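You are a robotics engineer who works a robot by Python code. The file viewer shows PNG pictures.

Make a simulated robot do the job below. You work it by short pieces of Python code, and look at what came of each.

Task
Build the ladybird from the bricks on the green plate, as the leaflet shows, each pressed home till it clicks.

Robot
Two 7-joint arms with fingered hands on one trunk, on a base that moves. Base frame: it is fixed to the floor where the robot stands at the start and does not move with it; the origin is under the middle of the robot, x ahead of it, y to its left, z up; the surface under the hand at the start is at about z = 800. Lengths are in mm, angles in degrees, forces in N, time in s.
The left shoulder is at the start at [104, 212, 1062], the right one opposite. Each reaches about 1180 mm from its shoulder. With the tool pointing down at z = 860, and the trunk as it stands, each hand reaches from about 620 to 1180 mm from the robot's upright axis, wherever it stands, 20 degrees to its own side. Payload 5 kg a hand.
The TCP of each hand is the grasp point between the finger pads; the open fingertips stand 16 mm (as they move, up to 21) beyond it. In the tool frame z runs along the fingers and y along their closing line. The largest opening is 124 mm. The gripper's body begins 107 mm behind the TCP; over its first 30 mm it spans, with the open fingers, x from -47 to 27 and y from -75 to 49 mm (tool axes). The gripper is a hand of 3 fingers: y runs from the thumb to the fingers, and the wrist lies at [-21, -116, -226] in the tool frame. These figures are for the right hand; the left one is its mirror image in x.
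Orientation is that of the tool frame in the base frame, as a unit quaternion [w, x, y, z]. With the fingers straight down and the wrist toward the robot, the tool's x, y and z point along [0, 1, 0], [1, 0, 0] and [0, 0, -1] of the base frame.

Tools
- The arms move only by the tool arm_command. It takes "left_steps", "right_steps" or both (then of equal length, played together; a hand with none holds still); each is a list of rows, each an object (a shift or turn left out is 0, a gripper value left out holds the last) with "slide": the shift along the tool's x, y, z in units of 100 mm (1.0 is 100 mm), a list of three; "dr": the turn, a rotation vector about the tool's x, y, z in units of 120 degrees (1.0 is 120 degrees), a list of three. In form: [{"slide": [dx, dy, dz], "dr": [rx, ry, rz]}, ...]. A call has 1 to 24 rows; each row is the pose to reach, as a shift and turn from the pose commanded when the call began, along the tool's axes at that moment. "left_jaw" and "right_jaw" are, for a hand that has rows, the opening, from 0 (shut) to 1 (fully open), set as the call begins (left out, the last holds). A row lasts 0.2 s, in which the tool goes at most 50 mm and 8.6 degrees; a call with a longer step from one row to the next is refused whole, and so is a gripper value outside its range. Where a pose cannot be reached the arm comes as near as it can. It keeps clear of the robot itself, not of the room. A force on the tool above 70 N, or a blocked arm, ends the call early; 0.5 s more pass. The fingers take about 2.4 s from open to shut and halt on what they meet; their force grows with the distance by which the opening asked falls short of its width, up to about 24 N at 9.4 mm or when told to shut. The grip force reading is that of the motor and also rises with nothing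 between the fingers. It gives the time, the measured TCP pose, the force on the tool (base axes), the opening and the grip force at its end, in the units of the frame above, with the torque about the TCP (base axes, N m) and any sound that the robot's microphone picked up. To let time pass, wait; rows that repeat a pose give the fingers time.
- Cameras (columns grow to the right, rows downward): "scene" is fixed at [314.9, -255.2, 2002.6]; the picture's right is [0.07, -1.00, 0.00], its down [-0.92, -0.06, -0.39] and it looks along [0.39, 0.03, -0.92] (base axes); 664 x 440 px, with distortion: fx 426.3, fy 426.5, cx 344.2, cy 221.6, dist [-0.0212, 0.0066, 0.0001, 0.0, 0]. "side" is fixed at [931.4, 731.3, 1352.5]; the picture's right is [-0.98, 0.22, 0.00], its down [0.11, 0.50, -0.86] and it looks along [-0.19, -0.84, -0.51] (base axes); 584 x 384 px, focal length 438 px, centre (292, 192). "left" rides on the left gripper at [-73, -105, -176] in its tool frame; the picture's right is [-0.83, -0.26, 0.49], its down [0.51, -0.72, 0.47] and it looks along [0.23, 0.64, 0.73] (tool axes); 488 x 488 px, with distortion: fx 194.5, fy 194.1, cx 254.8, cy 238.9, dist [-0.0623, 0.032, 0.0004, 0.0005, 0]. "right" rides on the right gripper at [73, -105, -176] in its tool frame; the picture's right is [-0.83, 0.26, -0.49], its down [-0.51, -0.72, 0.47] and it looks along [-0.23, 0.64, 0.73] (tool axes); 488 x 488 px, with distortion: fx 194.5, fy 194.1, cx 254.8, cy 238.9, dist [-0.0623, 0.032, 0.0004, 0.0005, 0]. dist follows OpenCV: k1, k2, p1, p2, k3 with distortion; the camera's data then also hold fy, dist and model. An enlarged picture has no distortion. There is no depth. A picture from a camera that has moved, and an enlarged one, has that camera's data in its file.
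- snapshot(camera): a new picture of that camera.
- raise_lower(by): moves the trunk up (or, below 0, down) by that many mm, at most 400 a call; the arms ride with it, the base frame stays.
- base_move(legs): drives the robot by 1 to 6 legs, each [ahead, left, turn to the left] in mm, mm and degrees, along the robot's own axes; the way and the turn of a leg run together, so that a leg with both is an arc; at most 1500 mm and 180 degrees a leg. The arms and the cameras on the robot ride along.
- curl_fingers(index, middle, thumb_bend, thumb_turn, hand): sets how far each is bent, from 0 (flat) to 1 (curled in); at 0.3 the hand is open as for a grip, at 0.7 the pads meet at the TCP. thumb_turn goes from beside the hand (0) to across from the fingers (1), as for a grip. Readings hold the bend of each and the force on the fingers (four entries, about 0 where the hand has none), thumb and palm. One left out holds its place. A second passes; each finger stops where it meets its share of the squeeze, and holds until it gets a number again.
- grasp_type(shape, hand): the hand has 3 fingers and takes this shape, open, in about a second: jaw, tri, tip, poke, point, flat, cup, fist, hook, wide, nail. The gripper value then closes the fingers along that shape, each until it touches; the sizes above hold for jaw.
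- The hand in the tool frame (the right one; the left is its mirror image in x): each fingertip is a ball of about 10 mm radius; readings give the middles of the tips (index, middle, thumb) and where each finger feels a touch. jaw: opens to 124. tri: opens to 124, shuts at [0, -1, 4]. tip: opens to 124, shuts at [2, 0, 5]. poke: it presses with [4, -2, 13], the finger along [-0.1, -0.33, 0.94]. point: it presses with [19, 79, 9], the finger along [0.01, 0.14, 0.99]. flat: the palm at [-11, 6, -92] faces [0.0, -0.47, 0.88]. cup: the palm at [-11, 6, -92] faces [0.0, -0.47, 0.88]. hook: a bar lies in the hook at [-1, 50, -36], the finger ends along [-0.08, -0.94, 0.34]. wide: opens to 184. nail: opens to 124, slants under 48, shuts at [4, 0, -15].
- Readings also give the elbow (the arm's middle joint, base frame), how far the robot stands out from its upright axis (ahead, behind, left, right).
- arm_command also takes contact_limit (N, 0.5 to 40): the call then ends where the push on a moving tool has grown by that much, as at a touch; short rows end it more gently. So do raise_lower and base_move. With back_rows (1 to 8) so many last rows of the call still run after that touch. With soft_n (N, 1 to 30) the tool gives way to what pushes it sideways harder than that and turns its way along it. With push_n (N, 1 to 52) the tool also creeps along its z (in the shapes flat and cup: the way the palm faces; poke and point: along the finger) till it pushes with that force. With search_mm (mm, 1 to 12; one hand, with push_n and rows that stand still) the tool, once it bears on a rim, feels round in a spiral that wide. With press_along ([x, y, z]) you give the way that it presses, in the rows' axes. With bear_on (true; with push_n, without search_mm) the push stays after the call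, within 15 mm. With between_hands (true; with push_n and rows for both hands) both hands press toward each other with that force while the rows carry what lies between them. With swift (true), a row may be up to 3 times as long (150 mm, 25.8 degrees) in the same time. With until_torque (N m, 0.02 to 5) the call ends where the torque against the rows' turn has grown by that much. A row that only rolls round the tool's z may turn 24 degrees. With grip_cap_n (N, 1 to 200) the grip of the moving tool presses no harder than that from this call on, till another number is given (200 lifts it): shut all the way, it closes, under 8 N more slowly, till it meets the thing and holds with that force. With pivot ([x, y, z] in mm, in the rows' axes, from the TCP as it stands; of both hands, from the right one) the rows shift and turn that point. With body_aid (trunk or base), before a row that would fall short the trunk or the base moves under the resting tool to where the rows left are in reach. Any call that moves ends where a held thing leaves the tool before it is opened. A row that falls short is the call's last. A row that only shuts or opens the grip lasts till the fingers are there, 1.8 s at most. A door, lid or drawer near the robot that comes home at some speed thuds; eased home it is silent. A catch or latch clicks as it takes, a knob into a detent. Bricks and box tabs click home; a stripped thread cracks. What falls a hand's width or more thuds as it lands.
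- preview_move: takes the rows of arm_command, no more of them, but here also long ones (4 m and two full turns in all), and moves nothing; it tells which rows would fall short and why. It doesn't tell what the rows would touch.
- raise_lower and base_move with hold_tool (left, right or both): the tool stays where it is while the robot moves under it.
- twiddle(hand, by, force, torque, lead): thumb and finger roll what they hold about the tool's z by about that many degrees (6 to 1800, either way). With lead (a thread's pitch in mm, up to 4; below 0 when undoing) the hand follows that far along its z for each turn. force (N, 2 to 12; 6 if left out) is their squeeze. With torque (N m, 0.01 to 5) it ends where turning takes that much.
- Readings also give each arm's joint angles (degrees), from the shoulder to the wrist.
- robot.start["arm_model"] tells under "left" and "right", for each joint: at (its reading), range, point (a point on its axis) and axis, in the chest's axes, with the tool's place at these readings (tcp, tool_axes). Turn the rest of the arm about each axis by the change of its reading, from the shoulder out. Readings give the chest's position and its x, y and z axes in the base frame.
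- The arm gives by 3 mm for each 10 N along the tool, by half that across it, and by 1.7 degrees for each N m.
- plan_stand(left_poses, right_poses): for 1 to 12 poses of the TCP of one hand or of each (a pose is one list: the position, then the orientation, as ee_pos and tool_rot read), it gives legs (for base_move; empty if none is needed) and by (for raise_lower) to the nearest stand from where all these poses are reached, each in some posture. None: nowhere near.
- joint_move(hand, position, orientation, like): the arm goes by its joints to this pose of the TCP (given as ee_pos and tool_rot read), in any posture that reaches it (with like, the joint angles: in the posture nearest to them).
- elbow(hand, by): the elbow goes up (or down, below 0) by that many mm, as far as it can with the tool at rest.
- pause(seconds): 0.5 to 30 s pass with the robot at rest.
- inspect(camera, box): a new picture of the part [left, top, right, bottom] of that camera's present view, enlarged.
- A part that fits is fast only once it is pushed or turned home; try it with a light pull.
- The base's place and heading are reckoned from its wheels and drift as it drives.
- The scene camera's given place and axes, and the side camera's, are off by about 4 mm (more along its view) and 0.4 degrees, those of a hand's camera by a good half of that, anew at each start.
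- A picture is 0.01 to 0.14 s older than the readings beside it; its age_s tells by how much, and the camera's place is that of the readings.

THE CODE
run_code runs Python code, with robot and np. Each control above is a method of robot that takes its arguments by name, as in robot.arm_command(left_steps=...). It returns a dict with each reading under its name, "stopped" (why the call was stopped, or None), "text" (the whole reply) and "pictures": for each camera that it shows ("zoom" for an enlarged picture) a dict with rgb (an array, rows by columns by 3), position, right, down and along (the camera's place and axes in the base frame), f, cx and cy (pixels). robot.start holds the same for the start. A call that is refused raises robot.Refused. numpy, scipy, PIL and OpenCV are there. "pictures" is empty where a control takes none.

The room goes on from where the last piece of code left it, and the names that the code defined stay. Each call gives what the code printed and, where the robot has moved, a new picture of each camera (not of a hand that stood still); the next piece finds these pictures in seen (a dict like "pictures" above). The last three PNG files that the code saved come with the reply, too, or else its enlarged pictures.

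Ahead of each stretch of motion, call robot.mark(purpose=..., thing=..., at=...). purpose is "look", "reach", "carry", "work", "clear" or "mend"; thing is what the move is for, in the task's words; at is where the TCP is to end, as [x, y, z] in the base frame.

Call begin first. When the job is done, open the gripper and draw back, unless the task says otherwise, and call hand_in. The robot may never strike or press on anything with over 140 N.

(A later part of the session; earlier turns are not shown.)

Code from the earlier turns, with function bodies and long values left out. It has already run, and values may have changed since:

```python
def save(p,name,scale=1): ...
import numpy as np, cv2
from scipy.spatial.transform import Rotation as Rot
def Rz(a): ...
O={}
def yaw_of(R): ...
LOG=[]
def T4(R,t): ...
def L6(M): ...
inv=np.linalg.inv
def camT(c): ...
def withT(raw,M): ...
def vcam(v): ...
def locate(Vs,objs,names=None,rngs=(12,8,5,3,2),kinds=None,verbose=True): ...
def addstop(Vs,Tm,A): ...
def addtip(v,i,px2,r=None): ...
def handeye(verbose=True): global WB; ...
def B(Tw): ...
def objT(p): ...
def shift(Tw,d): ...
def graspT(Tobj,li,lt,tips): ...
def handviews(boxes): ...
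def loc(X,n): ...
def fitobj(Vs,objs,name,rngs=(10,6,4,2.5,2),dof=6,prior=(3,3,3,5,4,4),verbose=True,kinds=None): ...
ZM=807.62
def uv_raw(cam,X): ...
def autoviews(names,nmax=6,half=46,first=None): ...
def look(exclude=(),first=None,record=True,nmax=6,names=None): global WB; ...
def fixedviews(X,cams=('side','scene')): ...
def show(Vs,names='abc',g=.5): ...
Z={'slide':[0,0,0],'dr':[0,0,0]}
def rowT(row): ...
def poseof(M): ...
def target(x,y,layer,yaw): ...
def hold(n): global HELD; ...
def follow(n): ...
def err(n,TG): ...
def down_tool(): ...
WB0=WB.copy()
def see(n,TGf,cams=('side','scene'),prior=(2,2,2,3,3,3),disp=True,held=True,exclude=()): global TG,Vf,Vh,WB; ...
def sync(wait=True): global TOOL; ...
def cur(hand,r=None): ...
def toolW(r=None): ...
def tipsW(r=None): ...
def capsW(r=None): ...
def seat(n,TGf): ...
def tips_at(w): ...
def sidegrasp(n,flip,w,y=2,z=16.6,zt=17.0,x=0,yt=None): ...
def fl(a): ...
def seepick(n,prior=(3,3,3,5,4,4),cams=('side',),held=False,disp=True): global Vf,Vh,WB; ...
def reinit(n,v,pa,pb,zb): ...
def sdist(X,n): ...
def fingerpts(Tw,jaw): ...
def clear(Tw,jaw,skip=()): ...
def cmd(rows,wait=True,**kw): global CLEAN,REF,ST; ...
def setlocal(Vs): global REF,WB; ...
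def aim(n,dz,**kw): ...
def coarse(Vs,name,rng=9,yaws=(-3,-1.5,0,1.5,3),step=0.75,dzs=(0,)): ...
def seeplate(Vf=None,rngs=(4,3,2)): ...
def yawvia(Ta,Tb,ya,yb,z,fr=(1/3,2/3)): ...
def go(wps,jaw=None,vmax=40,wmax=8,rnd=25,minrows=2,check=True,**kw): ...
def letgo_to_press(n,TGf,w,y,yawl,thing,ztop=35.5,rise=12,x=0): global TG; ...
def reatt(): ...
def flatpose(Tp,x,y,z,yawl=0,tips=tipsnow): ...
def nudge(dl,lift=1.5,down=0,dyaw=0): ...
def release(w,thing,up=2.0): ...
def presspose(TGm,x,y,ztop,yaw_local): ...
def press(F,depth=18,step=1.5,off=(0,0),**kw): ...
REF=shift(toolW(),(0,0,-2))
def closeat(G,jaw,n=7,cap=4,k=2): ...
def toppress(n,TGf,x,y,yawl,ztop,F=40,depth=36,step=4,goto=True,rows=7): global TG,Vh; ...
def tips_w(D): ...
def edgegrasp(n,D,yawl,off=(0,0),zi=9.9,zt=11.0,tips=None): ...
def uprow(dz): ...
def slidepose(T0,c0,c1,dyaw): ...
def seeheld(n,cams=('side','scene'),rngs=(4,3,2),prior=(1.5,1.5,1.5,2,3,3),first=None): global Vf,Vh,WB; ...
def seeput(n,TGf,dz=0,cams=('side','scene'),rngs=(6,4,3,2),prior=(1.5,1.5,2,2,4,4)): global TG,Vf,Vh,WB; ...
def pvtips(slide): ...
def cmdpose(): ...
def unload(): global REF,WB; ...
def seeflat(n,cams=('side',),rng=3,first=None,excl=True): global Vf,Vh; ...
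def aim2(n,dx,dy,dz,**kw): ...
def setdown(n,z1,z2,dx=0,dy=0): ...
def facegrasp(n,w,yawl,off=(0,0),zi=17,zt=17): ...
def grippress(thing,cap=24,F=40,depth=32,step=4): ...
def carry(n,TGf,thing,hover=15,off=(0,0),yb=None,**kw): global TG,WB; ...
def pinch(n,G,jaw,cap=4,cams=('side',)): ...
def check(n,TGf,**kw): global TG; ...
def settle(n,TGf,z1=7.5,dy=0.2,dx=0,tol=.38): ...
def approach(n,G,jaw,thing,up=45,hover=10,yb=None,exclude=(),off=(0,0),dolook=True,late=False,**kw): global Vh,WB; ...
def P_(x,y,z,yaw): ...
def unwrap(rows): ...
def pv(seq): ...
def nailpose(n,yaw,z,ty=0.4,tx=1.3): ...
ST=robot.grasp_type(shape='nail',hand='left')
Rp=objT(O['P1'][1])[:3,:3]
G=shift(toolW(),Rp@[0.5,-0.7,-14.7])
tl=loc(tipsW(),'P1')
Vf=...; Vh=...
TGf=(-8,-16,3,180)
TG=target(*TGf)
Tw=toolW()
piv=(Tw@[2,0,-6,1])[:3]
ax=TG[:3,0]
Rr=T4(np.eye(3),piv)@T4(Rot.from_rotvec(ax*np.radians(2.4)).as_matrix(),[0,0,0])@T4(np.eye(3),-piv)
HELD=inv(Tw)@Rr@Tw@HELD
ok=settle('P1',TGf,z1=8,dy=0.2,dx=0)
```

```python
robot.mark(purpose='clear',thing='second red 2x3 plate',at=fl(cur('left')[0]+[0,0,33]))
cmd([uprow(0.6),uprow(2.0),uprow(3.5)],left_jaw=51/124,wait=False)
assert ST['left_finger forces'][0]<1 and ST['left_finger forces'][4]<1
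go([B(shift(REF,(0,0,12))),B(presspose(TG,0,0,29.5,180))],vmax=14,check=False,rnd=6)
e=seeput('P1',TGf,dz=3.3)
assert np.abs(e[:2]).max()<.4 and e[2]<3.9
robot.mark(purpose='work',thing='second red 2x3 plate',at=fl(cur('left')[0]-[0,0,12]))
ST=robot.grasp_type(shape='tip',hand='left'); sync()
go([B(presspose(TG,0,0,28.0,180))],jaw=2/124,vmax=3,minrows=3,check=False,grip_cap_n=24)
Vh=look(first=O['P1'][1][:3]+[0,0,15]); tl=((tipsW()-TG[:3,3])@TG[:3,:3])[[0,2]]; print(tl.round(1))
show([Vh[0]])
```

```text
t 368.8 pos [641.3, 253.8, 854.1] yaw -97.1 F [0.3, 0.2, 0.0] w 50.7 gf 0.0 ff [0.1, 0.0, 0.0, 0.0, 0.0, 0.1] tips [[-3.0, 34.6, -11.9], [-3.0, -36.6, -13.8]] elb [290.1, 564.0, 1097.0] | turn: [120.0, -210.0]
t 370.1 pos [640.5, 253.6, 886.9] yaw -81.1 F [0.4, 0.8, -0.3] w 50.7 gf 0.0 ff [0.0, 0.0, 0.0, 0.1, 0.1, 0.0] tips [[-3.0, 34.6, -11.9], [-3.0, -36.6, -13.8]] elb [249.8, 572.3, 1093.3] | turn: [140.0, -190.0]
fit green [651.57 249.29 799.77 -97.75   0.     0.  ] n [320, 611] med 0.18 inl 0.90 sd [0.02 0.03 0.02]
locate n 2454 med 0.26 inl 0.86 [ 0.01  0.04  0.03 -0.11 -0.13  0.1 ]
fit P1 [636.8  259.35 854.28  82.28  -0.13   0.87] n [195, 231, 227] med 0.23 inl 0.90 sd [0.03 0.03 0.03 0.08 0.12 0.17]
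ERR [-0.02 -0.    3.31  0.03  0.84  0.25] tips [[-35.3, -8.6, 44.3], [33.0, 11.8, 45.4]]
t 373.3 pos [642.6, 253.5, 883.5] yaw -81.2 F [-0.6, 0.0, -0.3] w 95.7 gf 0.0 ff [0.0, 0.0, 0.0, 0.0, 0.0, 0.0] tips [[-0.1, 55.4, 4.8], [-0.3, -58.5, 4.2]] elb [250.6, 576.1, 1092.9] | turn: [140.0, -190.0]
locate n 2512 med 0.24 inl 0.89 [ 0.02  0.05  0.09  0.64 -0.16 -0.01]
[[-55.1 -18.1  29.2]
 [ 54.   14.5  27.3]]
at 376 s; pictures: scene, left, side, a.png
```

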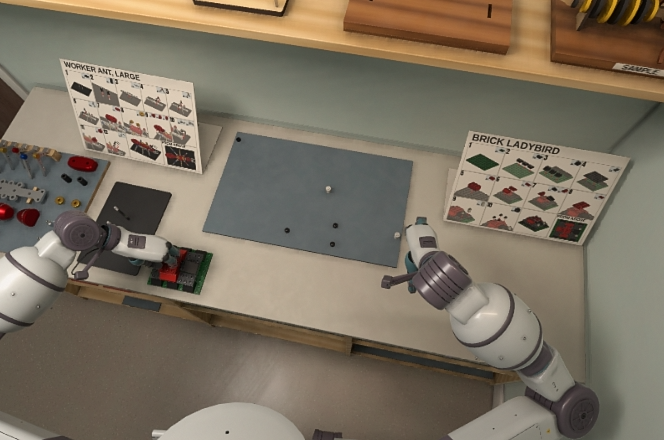

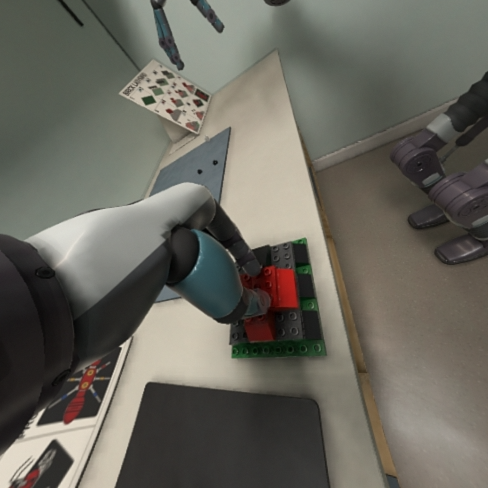

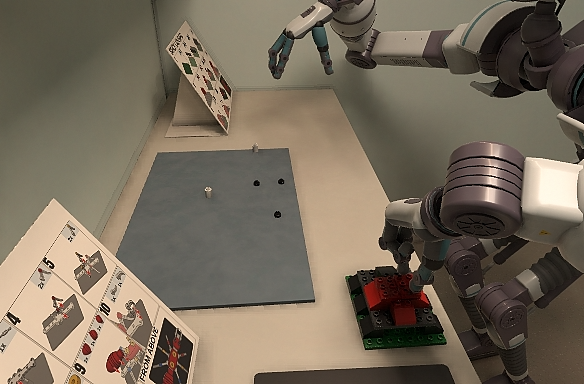

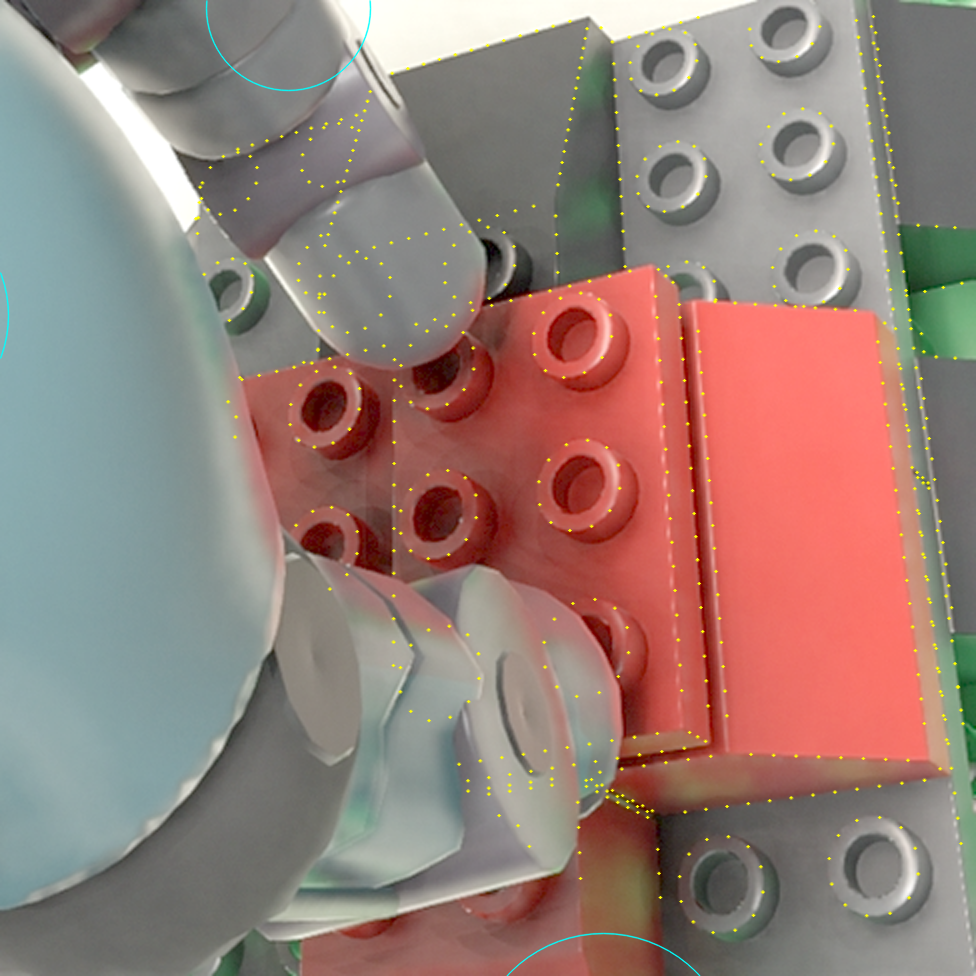

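```python
cmd([Z]*2)
if ST['left_grip_width']>3: cmd([Z]*3)
Vh=look(first=O['P1'][1][:3]+[0,0,15]); tl=((tipsW()-TG[:3,3])@TG[:3,:3])[[0,2]]; off=-tl[:,:2].mean(0); print(tl.round(1),off)
assert ST['left_grip_width']<3 and np.abs(off).max()<4
off=off+[0,0.8]
r=press(40,depth=36,step=4,off=off if np.abs(off).max()>.6 else (0,0))
e=seeput('P1',TGf,dz=0)
show([Vh[0]]+Vf)
```

```text
t 377.1 pos [642.6, 253.6, 883.4] yaw -81.2 F [-0.2, 0.2, -0.1] w 0.0 gf 24.0 ff [0.1, 0.0, 0.1, 0.0, 0.0, 0.0] tips [[-3.6, 5.3, 4.9], [0.1, -8.9, 3.0]] elb [250.6, 576.1, 1092.9] | left_mean force: [0.01, 0.07, 0.2] / turn: [140.0, -190.0]
locate n 3093 med 0.23 inl 0.88 [ 0.    0.04  0.1   0.68 -0.24 -0.1 ]
[[-8.1 -0.5 28.1]
 [ 6.6 -0.  29.7]] [0.72 0.25]
t 379.6 pos [641.7, 253.6, 874.1] yaw -81.2 F [0.8, -1.0, 4.6] w 0.0 gf 23.8 ff [0.1, 0.0, 0.1, 0.0, 0.0, 0.0] tips [[-3.6, 5.3, 4.9], [2.2, -6.6, 3.0]] elb [250.2, 576.3, 1088.8] STOPPED:stopped in row 10 (left hand): force | turn: [140.0, -190.0] / heard: click
fit green [651.49 250.   799.77 -97.79   0.     0.  ] n [306, 608] med 0.19 inl 0.89 sd [0.02 0.03 0.02]
locate n 3146 med 0.23 inl 0.90 [ 0.04 -0.05  0.02  0.81  0.26 -0.66]
fit P1 [636.72 260.   850.91  82.19  -0.19  -0.06] n [138, 116, 116] med 0.24 inl 0.89 sd [0.05 0.04 0.05 0.1  0.14 0.25]
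ERR [-0.1  -0.   -0.06 -0.01 -0.08  0.18] tips [[-8.0, -1.1, 17.1], [5.1, -3.3, 18.8]]
at 380 s; pictures: scene, left, side, a.png, b.png, c.png
```

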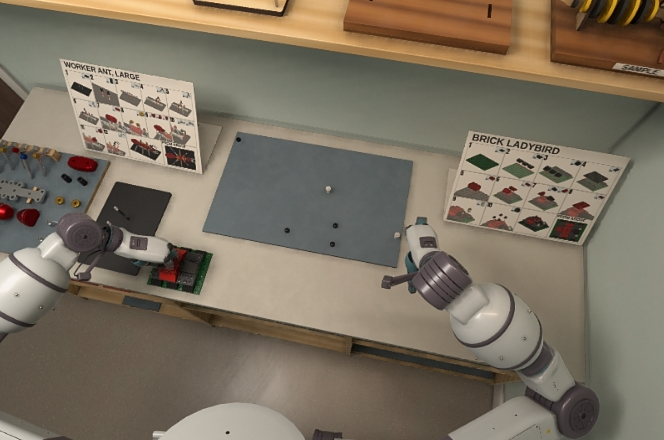

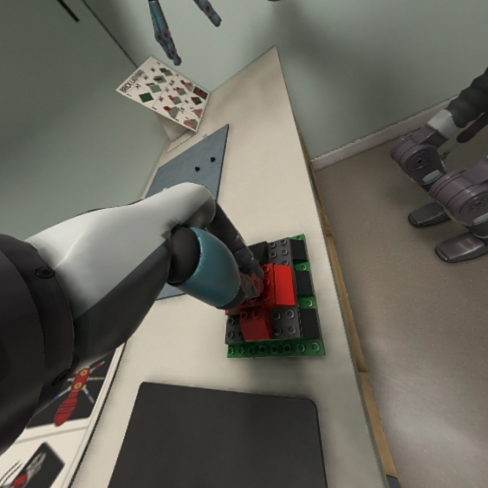

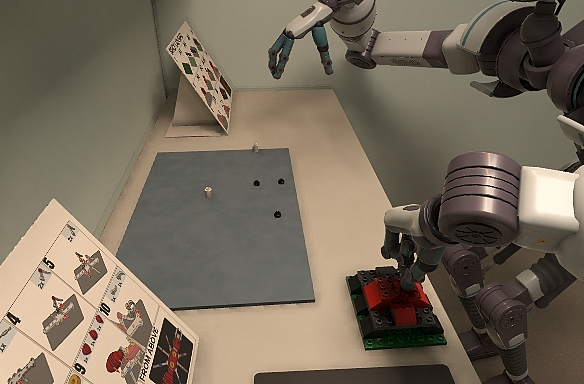

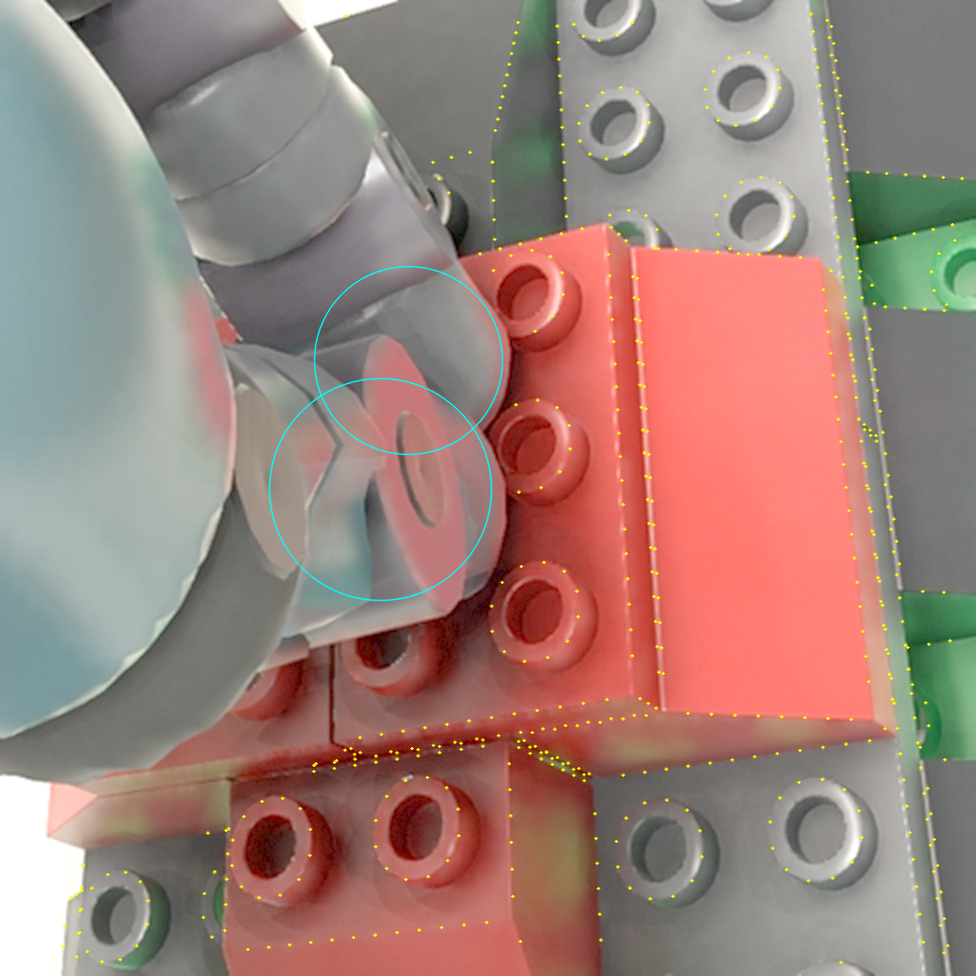

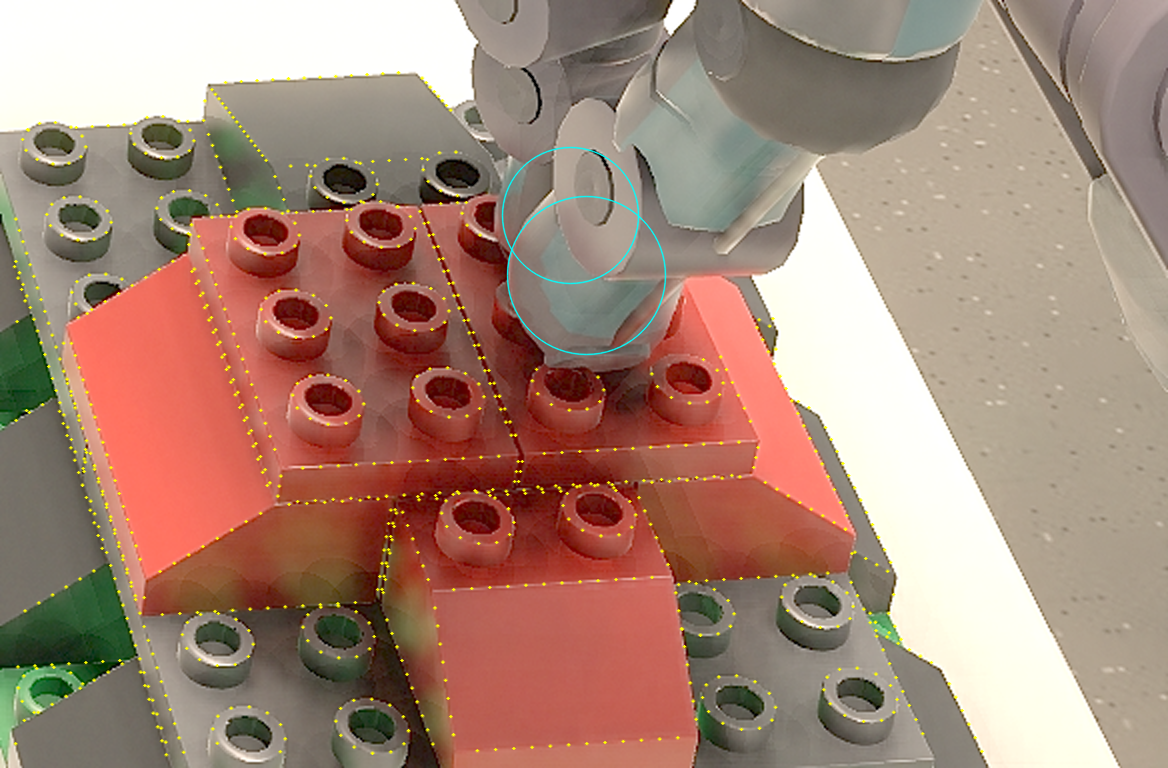

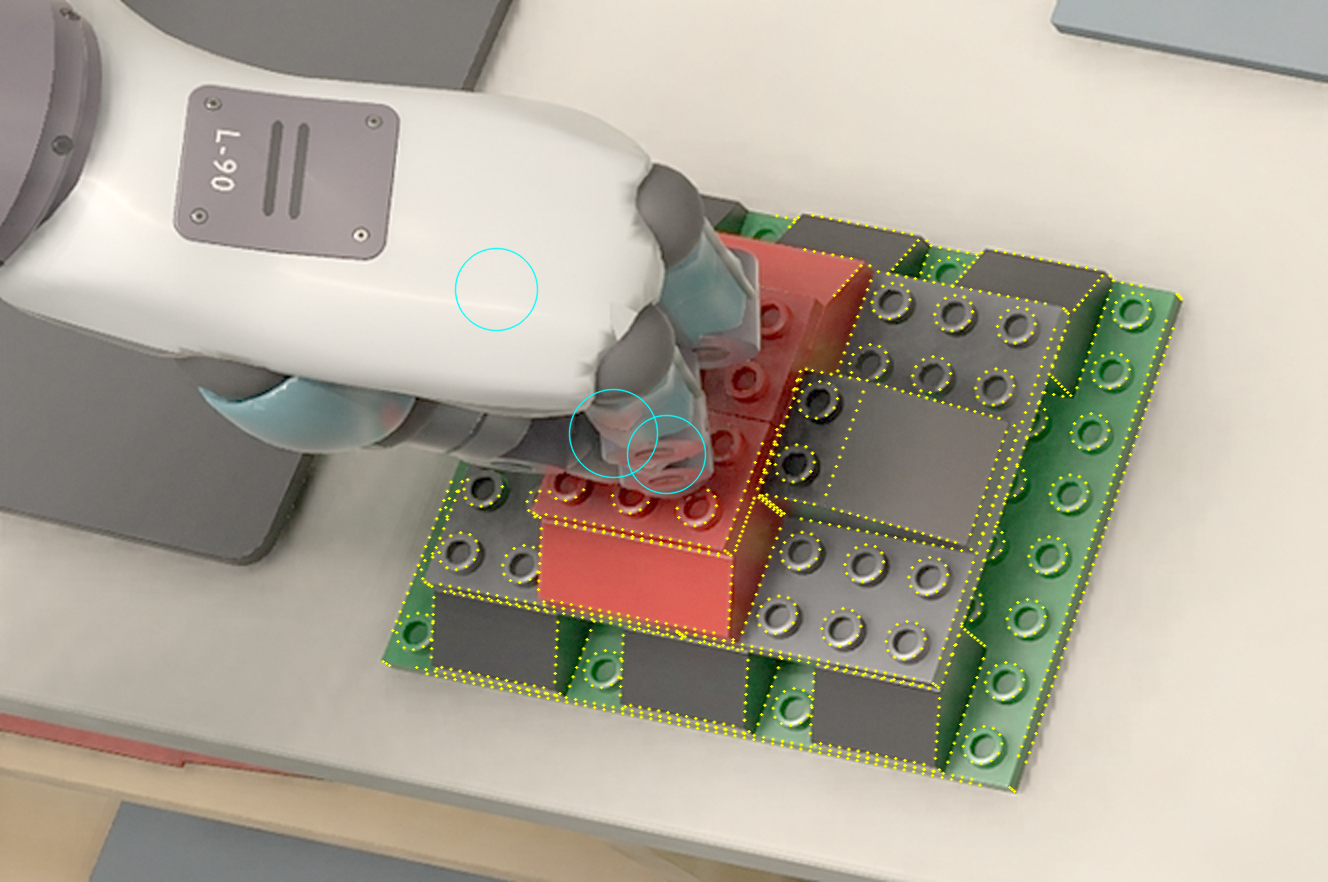

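```python
seat('P1',TGf)
z1=robot.inspect(camera='scene',box=[440,195,520,248])['pictures']['zoom']['rgb']
z2=robot.inspect(camera='scene',box=[510,200,595,256])['pictures']['zoom']['rgb']
save(z1,'a.png',2); save(z2,'b.png',2)
```

```text
at 380 s; pictures: a.png, b.png
```

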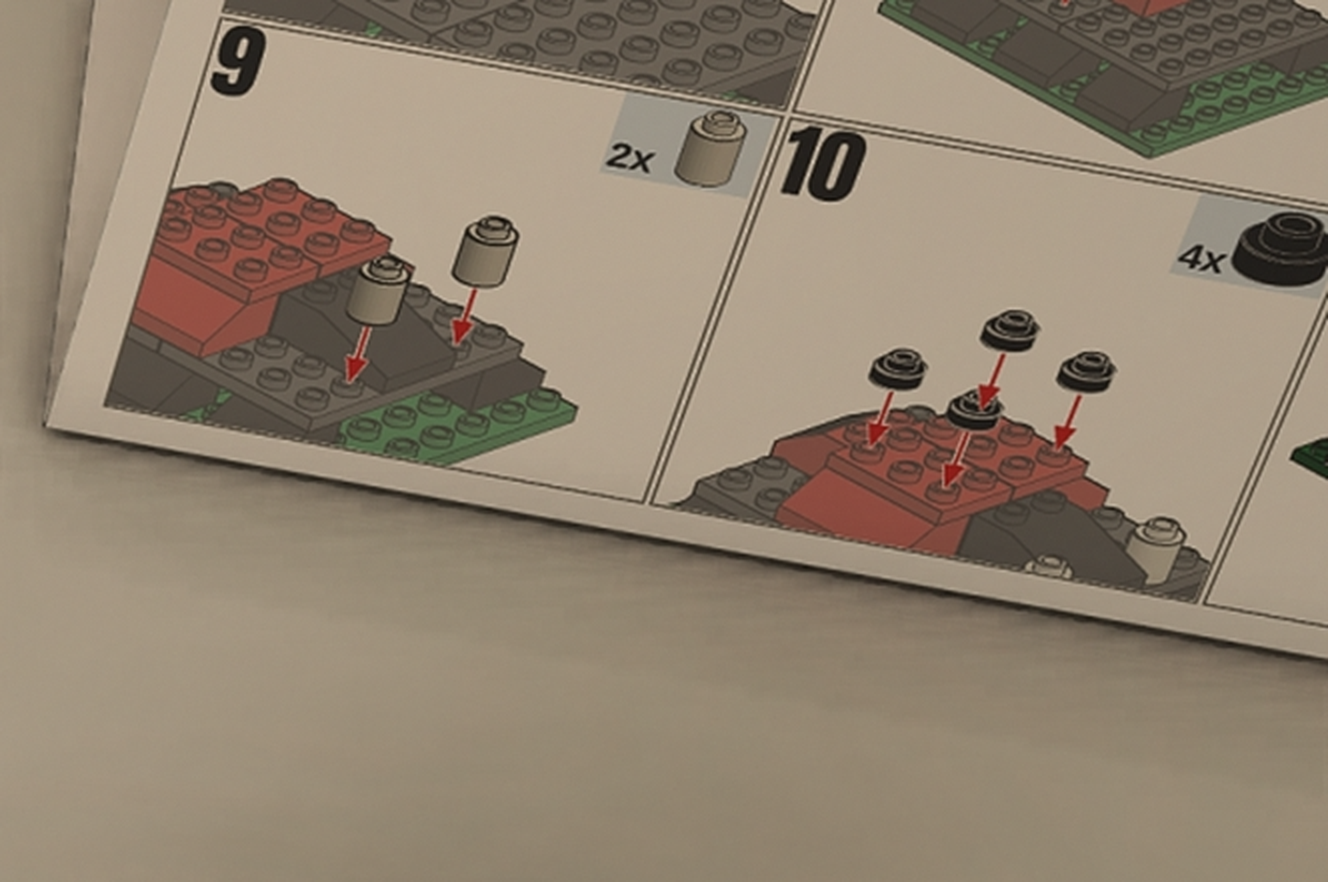

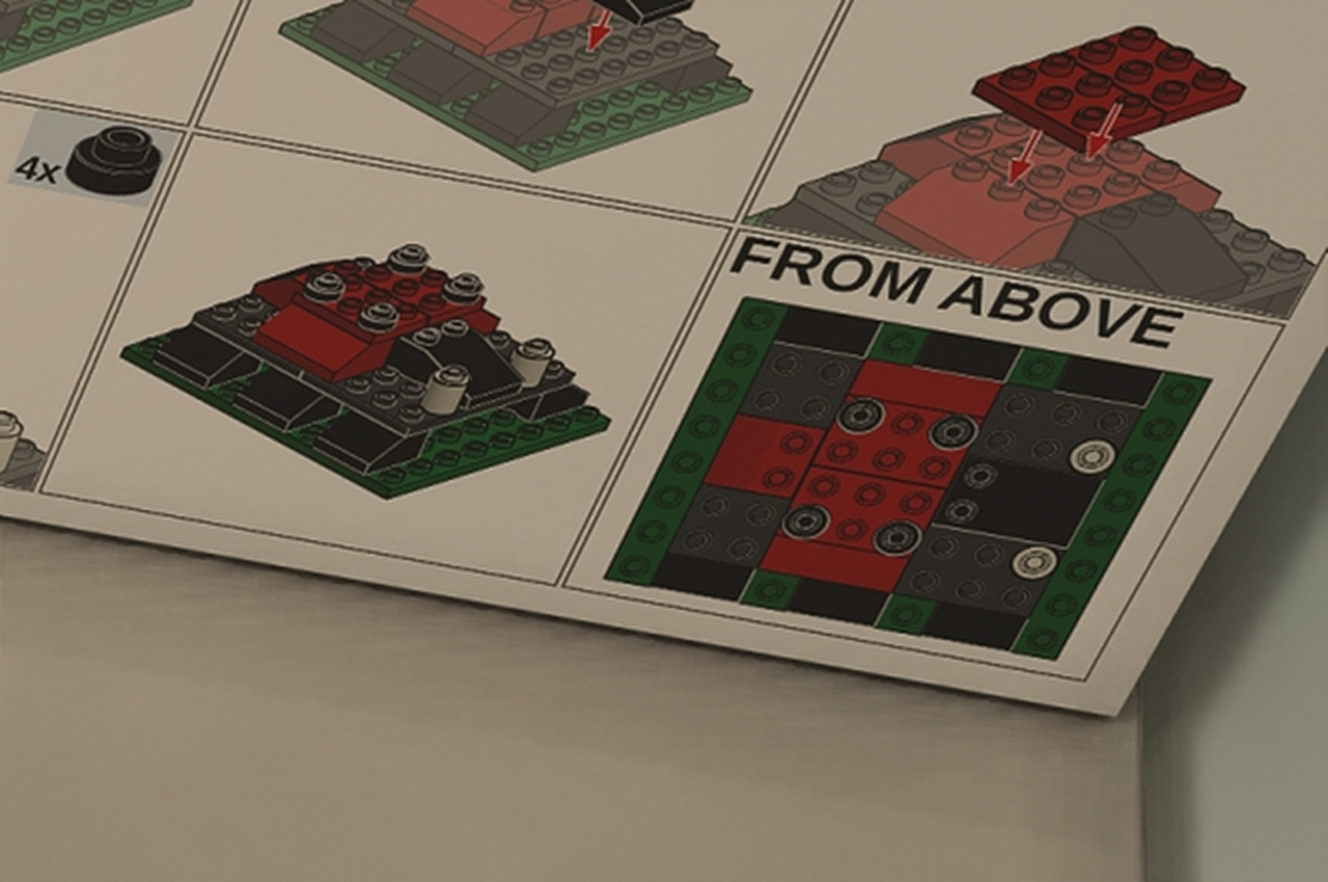

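```python
seen_=set()
for L in LOG:
    if L['left_shape']=='tip' and L['left_grip_width']<34:
        t=L['left_fingertips']; key=str(t)
        if key in seen_: continue
        seen_.add(key); print(L['t'],L['left_grip_width'],L['left_grasp_force'],L['left_finger forces'][0],t[0],t[2],'d %.1f'%np.linalg.norm(np.array(t[0])-t[2]))
for n in ['W1','W2','D1','D2','D3','D4']:
    Vf=fixedviews(O[n][1][:3]); fitobj(Vf,O,n,dof=3,rngs=(4,3,2))
```

```text
10.4 26.8 0.0 0.0 [-1.5, 23.0, 5.1] [0.2, -21.7, 4.7] d 44.7
12.8 0.0 11.7 0.1 [-3.7, 7.3, 6.4] [-0.3, -8.1, 3.5] d 16.0
17.7 15.2 14.7 0.1 [-2.6, 15.6, 5.4] [0.1, -24.2, 4.6] d 39.9
21.6 10.8 14.8 17.0 [-3.5, 16.1, 5.8] [1.9, -21.8, 4.2] d 38.3
24.4 10.8 14.3 17.1 [-3.5, 16.1, 5.8] [1.1, -21.9, 4.4] d 38.3
25.4 10.8 15.3 17.9 [-3.7, 17.1, 6.4] [1.4, -22.0, 4.7] d 39.5
29.3 28.5 15.2 4.6 [-1.4, 23.9, 6.4] [-0.1, -27.6, 4.2] d 51.6
30.6 29.0 15.1 20.6 [-0.5, 24.0, 5.5] [0.1, -28.5, 3.5] d 52.5
34.2 27.3 15.0 13.9 [-2.3, 23.4, 5.2] [0.1, -23.3, 2.6] d 46.8
36.7 27.8 14.8 20.3 [-2.0, 22.8, 4.1] [-0.3, -23.9, 2.1] d 46.8
38.3 27.6 15.3 14.4 [-1.5, 21.9, 4.7] [-0.3, -23.9, 2.1] d 45.9
42.6 24.8 18.1 17.2 [-1.8, 21.9, 5.1] [-0.4, -23.9, 3.9] d 45.8
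45.3 25.4 18.0 17.9 [-1.8, 21.9, 5.1] [1.5, -22.8, 2.9] d 44.9
54.7 10.2 1.2 4.7 [-3.0, 14.9, 5.1] [-0.2, -21.3, 3.8] d 36.3
59.2 25.3 2.3 3.7 [-1.8, 21.7, 5.2] [-0.1, -25.3, 4.5] d 47.0
60.5 29.3 3.9 3.4 [-1.8, 21.7, 5.2] [0.4, -24.7, 2.6] d 46.5
65.9 29.3 3.9 3.6 [-1.8, 21.7, 5.2] [-1.3, -24.8, 3.1] d 46.6
66.8 29.2 4.2 3.8 [-1.8, 21.7, 5.2] [0.7, -24.3, 2.2] d 46.2
67.6 31.1 0.0 0.2 [-2.1, 23.3, 5.0] [0.2, -26.9, 3.8] d 50.3
70.5 11.5 0.1 0.0 [-2.8, 14.8, 5.2] [-0.3, -15.6, 2.9] d 30.6
74.0 0.2 15.0 0.1 [-4.1, 5.3, 4.8] [0.9, -8.0, 2.7] d 14.4
79.1 29.6 4.1 2.6 [-2.6, 23.1, 5.6] [-0.5, -25.9, 3.6] d 49.1
82.4 29.3 3.4 2.8 [-2.6, 23.1, 5.6] [0.4, -25.4, 2.9] d 48.7
83.4 27.2 4.3 3.0 [-2.6, 23.1, 5.6] [0.3, -25.2, 4.3] d 48.4
84.6 33.2 0.0 0.2 [-1.3, 27.5, 4.6] [-0.1, -28.5, 4.1] d 56.0
85.6 33.8 0.0 0.0 [-0.5, 28.1, 5.2] [-0.1, -28.5, 4.1] d 56.6
87.3 0.0 3.6 0.0 [-4.0, 7.3, 6.1] [0.3, -9.9, 3.7] d 17.9
93.0 0.0 4.8 0.1 [-3.6, 3.6, 5.0] [0.9, -10.7, 4.3] d 15.0
94.1 0.0 3.8 0.0 [-4.2, 5.1, 4.7] [1.3, -11.1, 5.2] d 17.1
99.7 0.0 4.2 0.1 [-4.2, 5.1, 4.7] [0.6, -11.8, 3.9] d 17.6
116.4 0.0 3.9 0.0 [-3.9, 5.9, 5.4] [0.6, -11.8, 3.9] d 18.3
123.6 26.1 4.6 3.8 [-2.3, 22.2, 5.5] [0.5, -26.4, 3.3] d 48.7
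127.7 26.7 4.0 3.7 [-2.6, 22.2, 5.3] [0.5, -26.4, 3.3] d 48.7
130.4 26.7 18.1 16.8 [-2.2, 21.3, 5.2] [0.1, -24.5, 3.1] d 45.9
132.5 26.8 18.0 16.4 [-2.2, 21.3, 5.2] [0.5, -24.9, 2.8] d 46.3
139.2 28.9 4.4 3.3 [-2.5, 21.7, 4.7] [0.4, -26.6, 3.1] d 48.4
142.6 29.0 3.7 3.1 [-2.5, 21.7, 4.7] [0.4, -26.6, 3.1] d 48.4
145.5 33.0 0.0 0.4 [-2.1, 23.9, 5.1] [-0.2, -28.5, 3.2] d 52.5
148.5 0.0 3.9 0.0 [-4.1, 6.7, 6.7] [0.3, -10.0, 3.9] d 17.5
150.9 0.0 4.5 10.3 [-4.0, 5.2, 5.1] [0.3, -11.1, 3.4] d 16.9
159.1 29.5 4.1 3.1 [-1.6, 24.0, 5.3] [0.2, -25.0, 3.7] d 49.1
164.1 29.0 4.4 3.0 [-1.6, 24.0, 5.3] [0.3, -25.0, 3.5] d 49.1
167.2 33.7 0.0 0.2 [-1.7, 25.5, 5.3] [-0.1, -28.4, 4.1] d 53.9
170.2 0.0 3.8 0.0 [-2.8, 8.6, 6.1] [-0.5, -7.7, 3.9] d 16.6
172.5 0.0 4.2 8.6 [-4.3, 8.9, 5.9] [1.1, -6.4, 3.8] d 16.4
198.9 13.1 0.0 0.0 [-3.3, 14.7, 5.0] [-0.2, -18.7, 4.4] d 33.5
201.7 0.0 9.1 9.6 [-4.3, 5.5, 4.9] [0.8, -8.9, 3.8] d 15.3
229.9 29.4 0.0 0.0 [-2.1, 21.8, 5.0] [0.0, -27.5, 4.2] d 49.4
232.9 0.0 8.1 0.1 [-4.2, 5.9, 4.8] [1.0, -9.1, 3.9] d 15.9
245.1 29.1 4.6 3.4 [-2.3, 21.5, 4.5] [0.2, -25.5, 3.2] d 47.1
248.0 29.1 3.9 3.4 [-2.3, 21.5, 4.5] [0.2, -25.5, 3.2] d 47.1
249.7 26.6 24.5 22.0 [-0.9, 20.8, 4.5] [0.4, -23.2, 2.1] d 44.1
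251.7 27.7 23.6 24.9 [-2.1, 21.6, 4.8] [0.4, -23.2, 2.1] d 45.0
289.7 29.1 3.8 3.1 [-0.9, 21.9, 5.3] [-0.3, -25.9, 3.3] d 47.8
296.0 26.6 21.8 19.3 [-1.8, 21.4, 4.3] [-0.8, -25.2, 2.6] d 46.6
297.8 26.3 22.3 22.0 [-1.8, 21.4, 4.3] [0.1, -23.7, 2.8] d 45.2
305.3 29.4 4.5 3.5 [-2.6, 24.7, 4.8] [-0.4, -24.8, 2.8] d 49.6
309.4 29.6 4.5 3.4 [-2.6, 24.7, 4.8] [-0.5, -24.2, 3.3] d 49.0
315.9 27.7 24.2 21.9 [-1.6, 23.5, 5.5] [-0.4, -23.1, 2.9] d 46.7
317.8 29.1 24.3 22.0 [-1.6, 22.2, 4.4] [-0.6, -23.2, 3.6] d 45.4
347.5 0.1 24.1 0.1 [-5.2, 3.8, 5.1] [1.1, -8.9, 3.2] d 14.3
349.9 0.1 24.6 0.0 [-3.6, 4.3, 4.7] [2.4, -8.9, 2.2] d 14.7
351.0 0.1 23.9 0.1 [-4.1, 3.5, 4.7] [2.4, -8.9, 2.2] d 14.2
377.1 0.0 24.0 0.1 [-3.6, 5.3, 4.9] [0.1, -8.9, 3.0] d 14.8
379.6 0.0 23.8 0.1 [-3.6, 5.3, 4.9] [2.2, -6.6, 3.0] d 13.4
fit W1 [ 930.68 -167.86  807.62   -0.      0.      0.  ] n [86, 91] med 0.17 inl 0.96 sd [0.06 0.07 0.  ]
fit W2 [ 787.93 -384.99  807.62    0.      0.      0.  ] n [86, 92] med 0.17 inl 0.95 sd [0.06 0.07 0.  ]
fit D1 [1105.31  146.41  807.62   -0.      0.      0.  ] n [17, 81] med 0.22 inl 0.88 sd [0.11 0.1  0.  ]
fit D2 [788.44 -53.17 807.62  -0.     0.     0.  ] n [77, 83] med 0.19 inl 0.92 sd [0.06 0.07 0.  ]
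fit D3 [ 812.79 -198.13  807.62    0.      0.      0.  ] n [77, 79] med 0.19 inl 0.92 sd [0.07 0.08 0.  ]
fit D4 [ 752.03 -193.53  807.62    0.      0.      0.  ] n [77, 81] med 0.23 inl 0.91 sd [0.07 0.08 0.  ]
at 380 s; pictures: 2733_zoom.png, 2735_zoom.png, 2737_zoom.png
```

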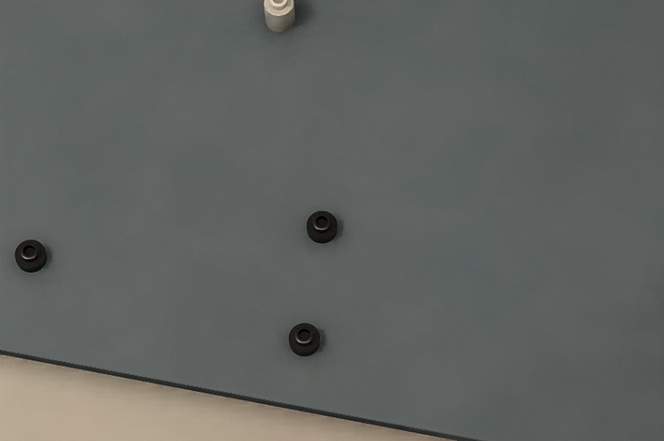

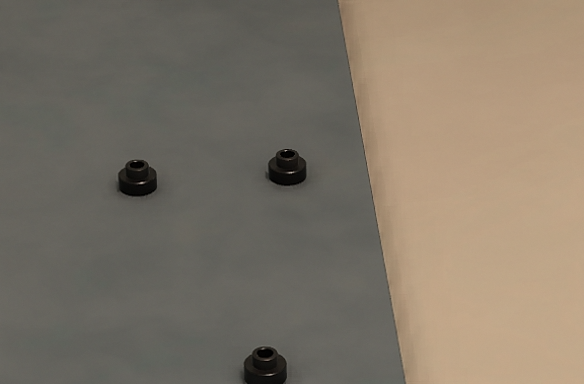

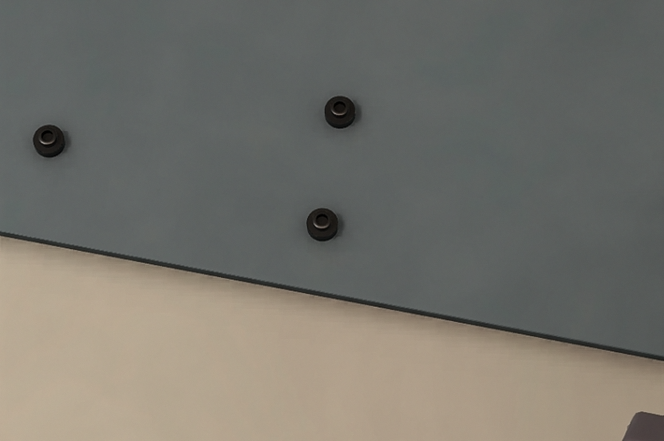

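```python
TW=(np.array([-3.1,14.7,5.1]),np.array([-0.1,-17.6,3.9]))
def roundgrasp(n,yaw,zi=16.5,zt=16.0,tips=TW,ri=15.5):
    d=Rz(yaw)@[1.,0,0]; D=np.linalg.norm((tips[0]-tips[1])[:2])
    return graspT(T4(np.eye(3),O[n][1][:3]),d*ri+[0,0,zi],-d*(D-ri)+[0,0,zt],tips)
G=roundgrasp('W1',5); print(yaw_of(G[:3,:3]))
unload(); WB=WB0.copy(); p0,R0=B(REF)
TGf=(56,24,2,5*0+134.6-5); TG=target(*TGf)
Gp=TG@inv(inv(G)@T4(np.eye(3),O['W1'][1][:3])); print(yaw_of(Gp[:3,:3]), clear(Gp,12))
pv([shift(REF,(0,0,35)),shift(G,(0,0,70)),G,shift(G,(0,0,70)),shift(Gp,(0,0,50)),Gp])
approach('W1',G,26,'white round brick',hover=12,grip_cap_n=4)
Vf=fixedviews(O['W1'][1][:3],('side',)); show([Vh[0]]+Vf)
```

```text
10.31361410516369
cmdpose res 0.2 vs reading [-2.2  1.8 -1.4] [ 0.02 -0.09  0.06]
42.118721219601504 {'K': [8.4, -1.4, 23.7, 21.2], 'G1': [2.9, 3.0, 39.7, 38.3]}
every row is in reach
t 383.7 pos [934.9, -172.7, 840.4] yaw 10.1 F [0.0, -0.1, -0.3] w 24.7 gf 0.0 ff [0.0, 0.1, 0.0, 0.1, 0.0, 0.1] tips [[-2.2, 22.7, 4.9], [0.0, -24.3, 4.2]] elb [599.6, 216.6, 1129.9] | turn: [150.0, -110.0]
fit green [651.46 250.01 799.77 -97.8    0.     0.  ] n [332, 568] med 0.18 inl 0.88 sd [0.02 0.02 0.02]
locate n 205 med 0.25 inl 0.83 [ 0.09 -0.09  0.05 -0.25  0.23 -0.46]
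tips [[26.0, 2.7, 28.3], [-20.6, -3.4, 26.4]] to go [ -2.82   0.88 -11.14]
at 384 s; pictures: scene, left, side, a.png, b.png
```

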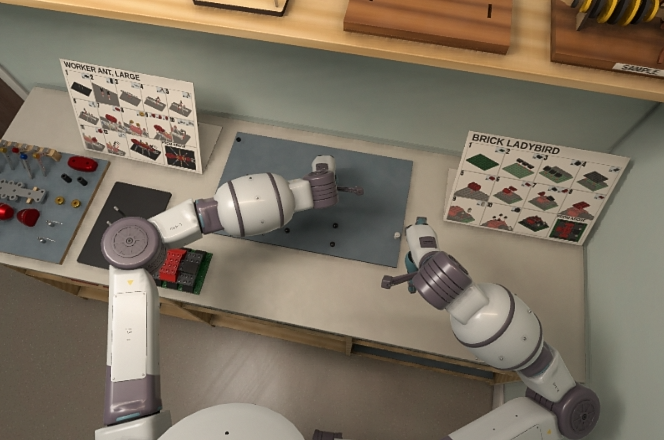

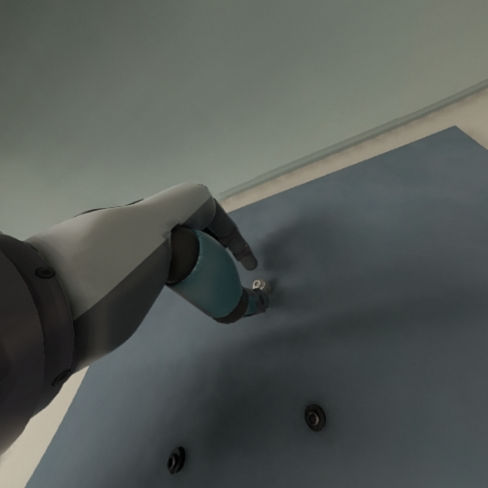

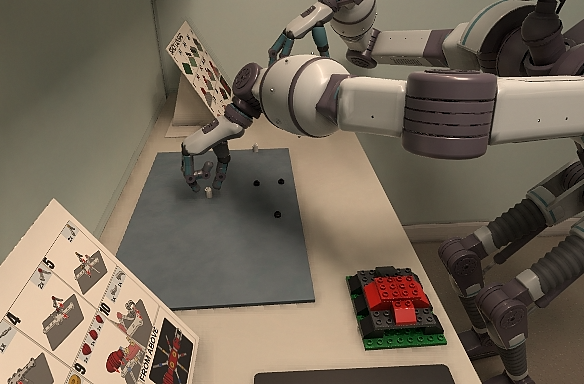

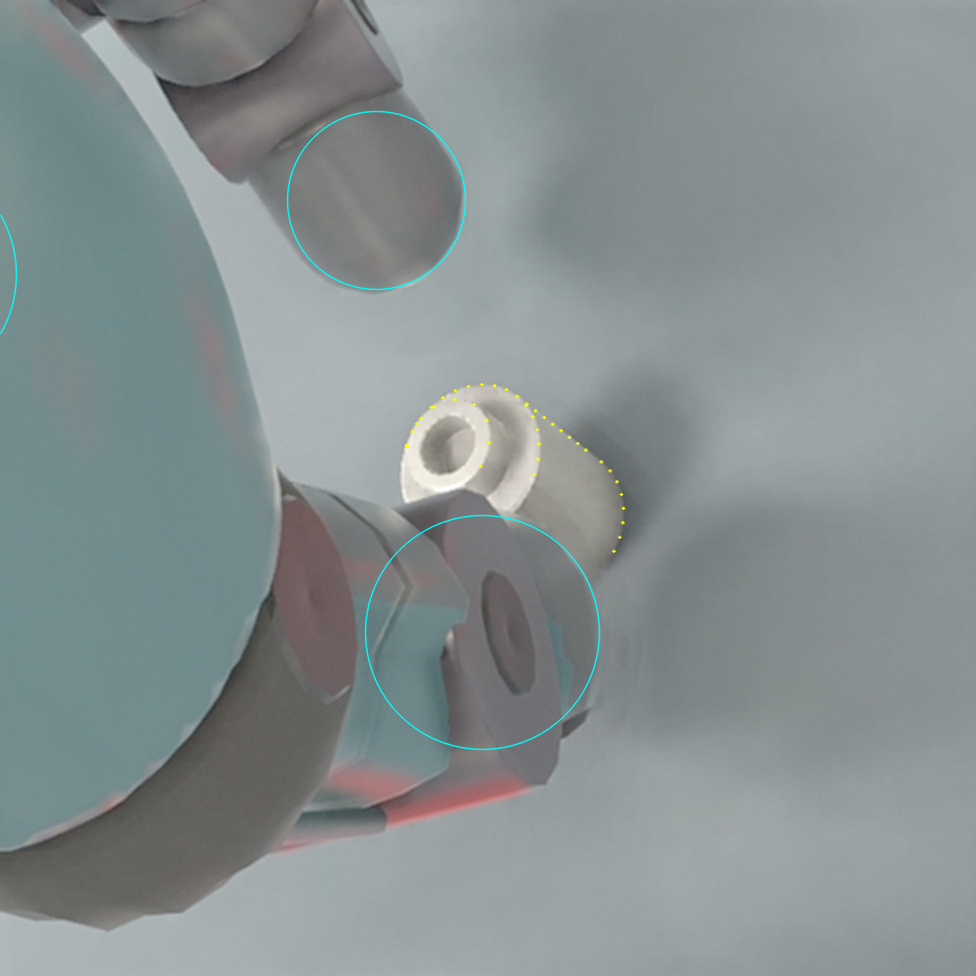

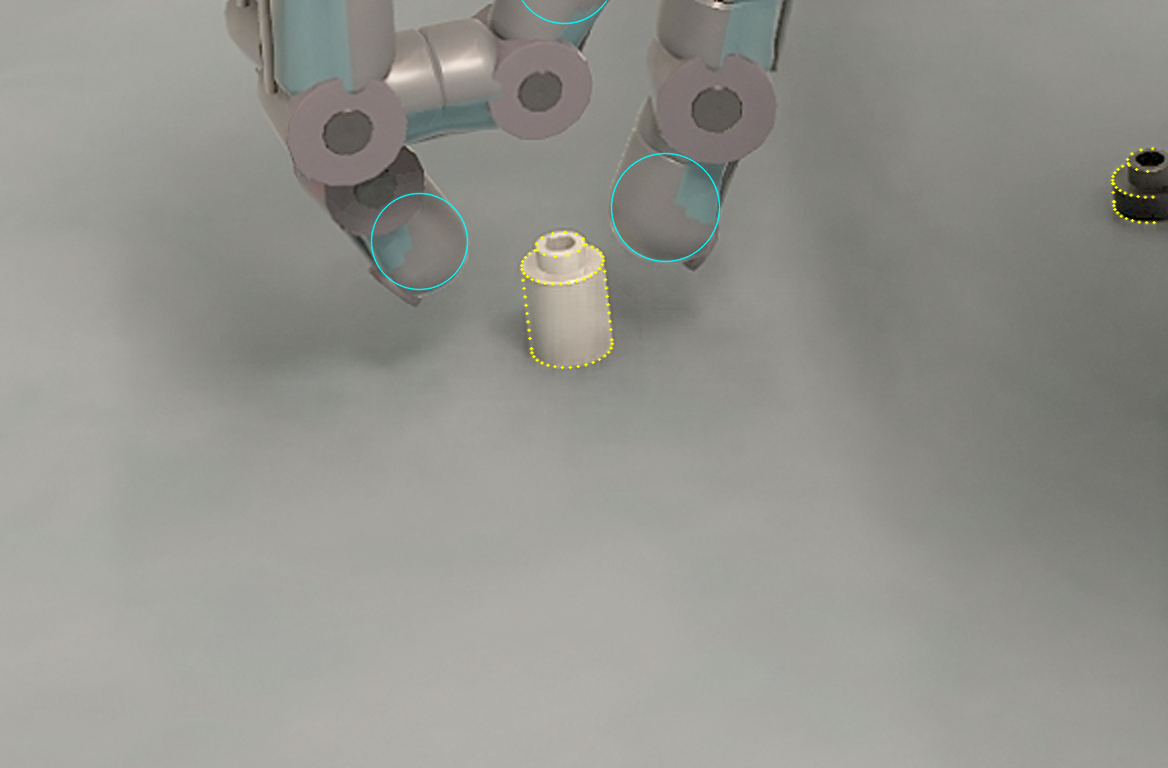

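```python
go([B(shift(G,(0,0,4))),B(G)],vmax=6,check=False,rnd=2)
Vh=look(first=O['W1'][1][:3]+[0,0,14]); Vf=fixedviews(O['W1'][1][:3],('side',))
Rl=Rz(5); print(((tipsW()-O['W1'][1][:3])@Rl)[[0,2]].round(1), 'to go',G[:3,3]-toolW()[:3,3])
show([Vh[0]]+Vf)
```

```text
t 384.7 pos [930.7, -170.5, 830.3] yaw 10.0 F [0.0, -1.6, -0.6] w 24.7 gf 0.1 ff [0.0, 0.0, 0.0, 0.0, 0.0, 0.0] tips [[-2.2, 22.7, 4.9], [0.0, -24.3, 4.2]] elb [600.8, 214.4, 1128.2] | turn: [150.0, -110.0]
locate n 227 med 0.30 inl 0.80 [ 0.17 -0.15 -0.02  0.09  0.23 -0.15]
[[ 21.5   1.7  17.5]
 [-25.4  -0.3  15.5]] to go [ 1.84  0.05 -0.25]
at 385 s; pictures: scene, left, side, a.png, b.png
```

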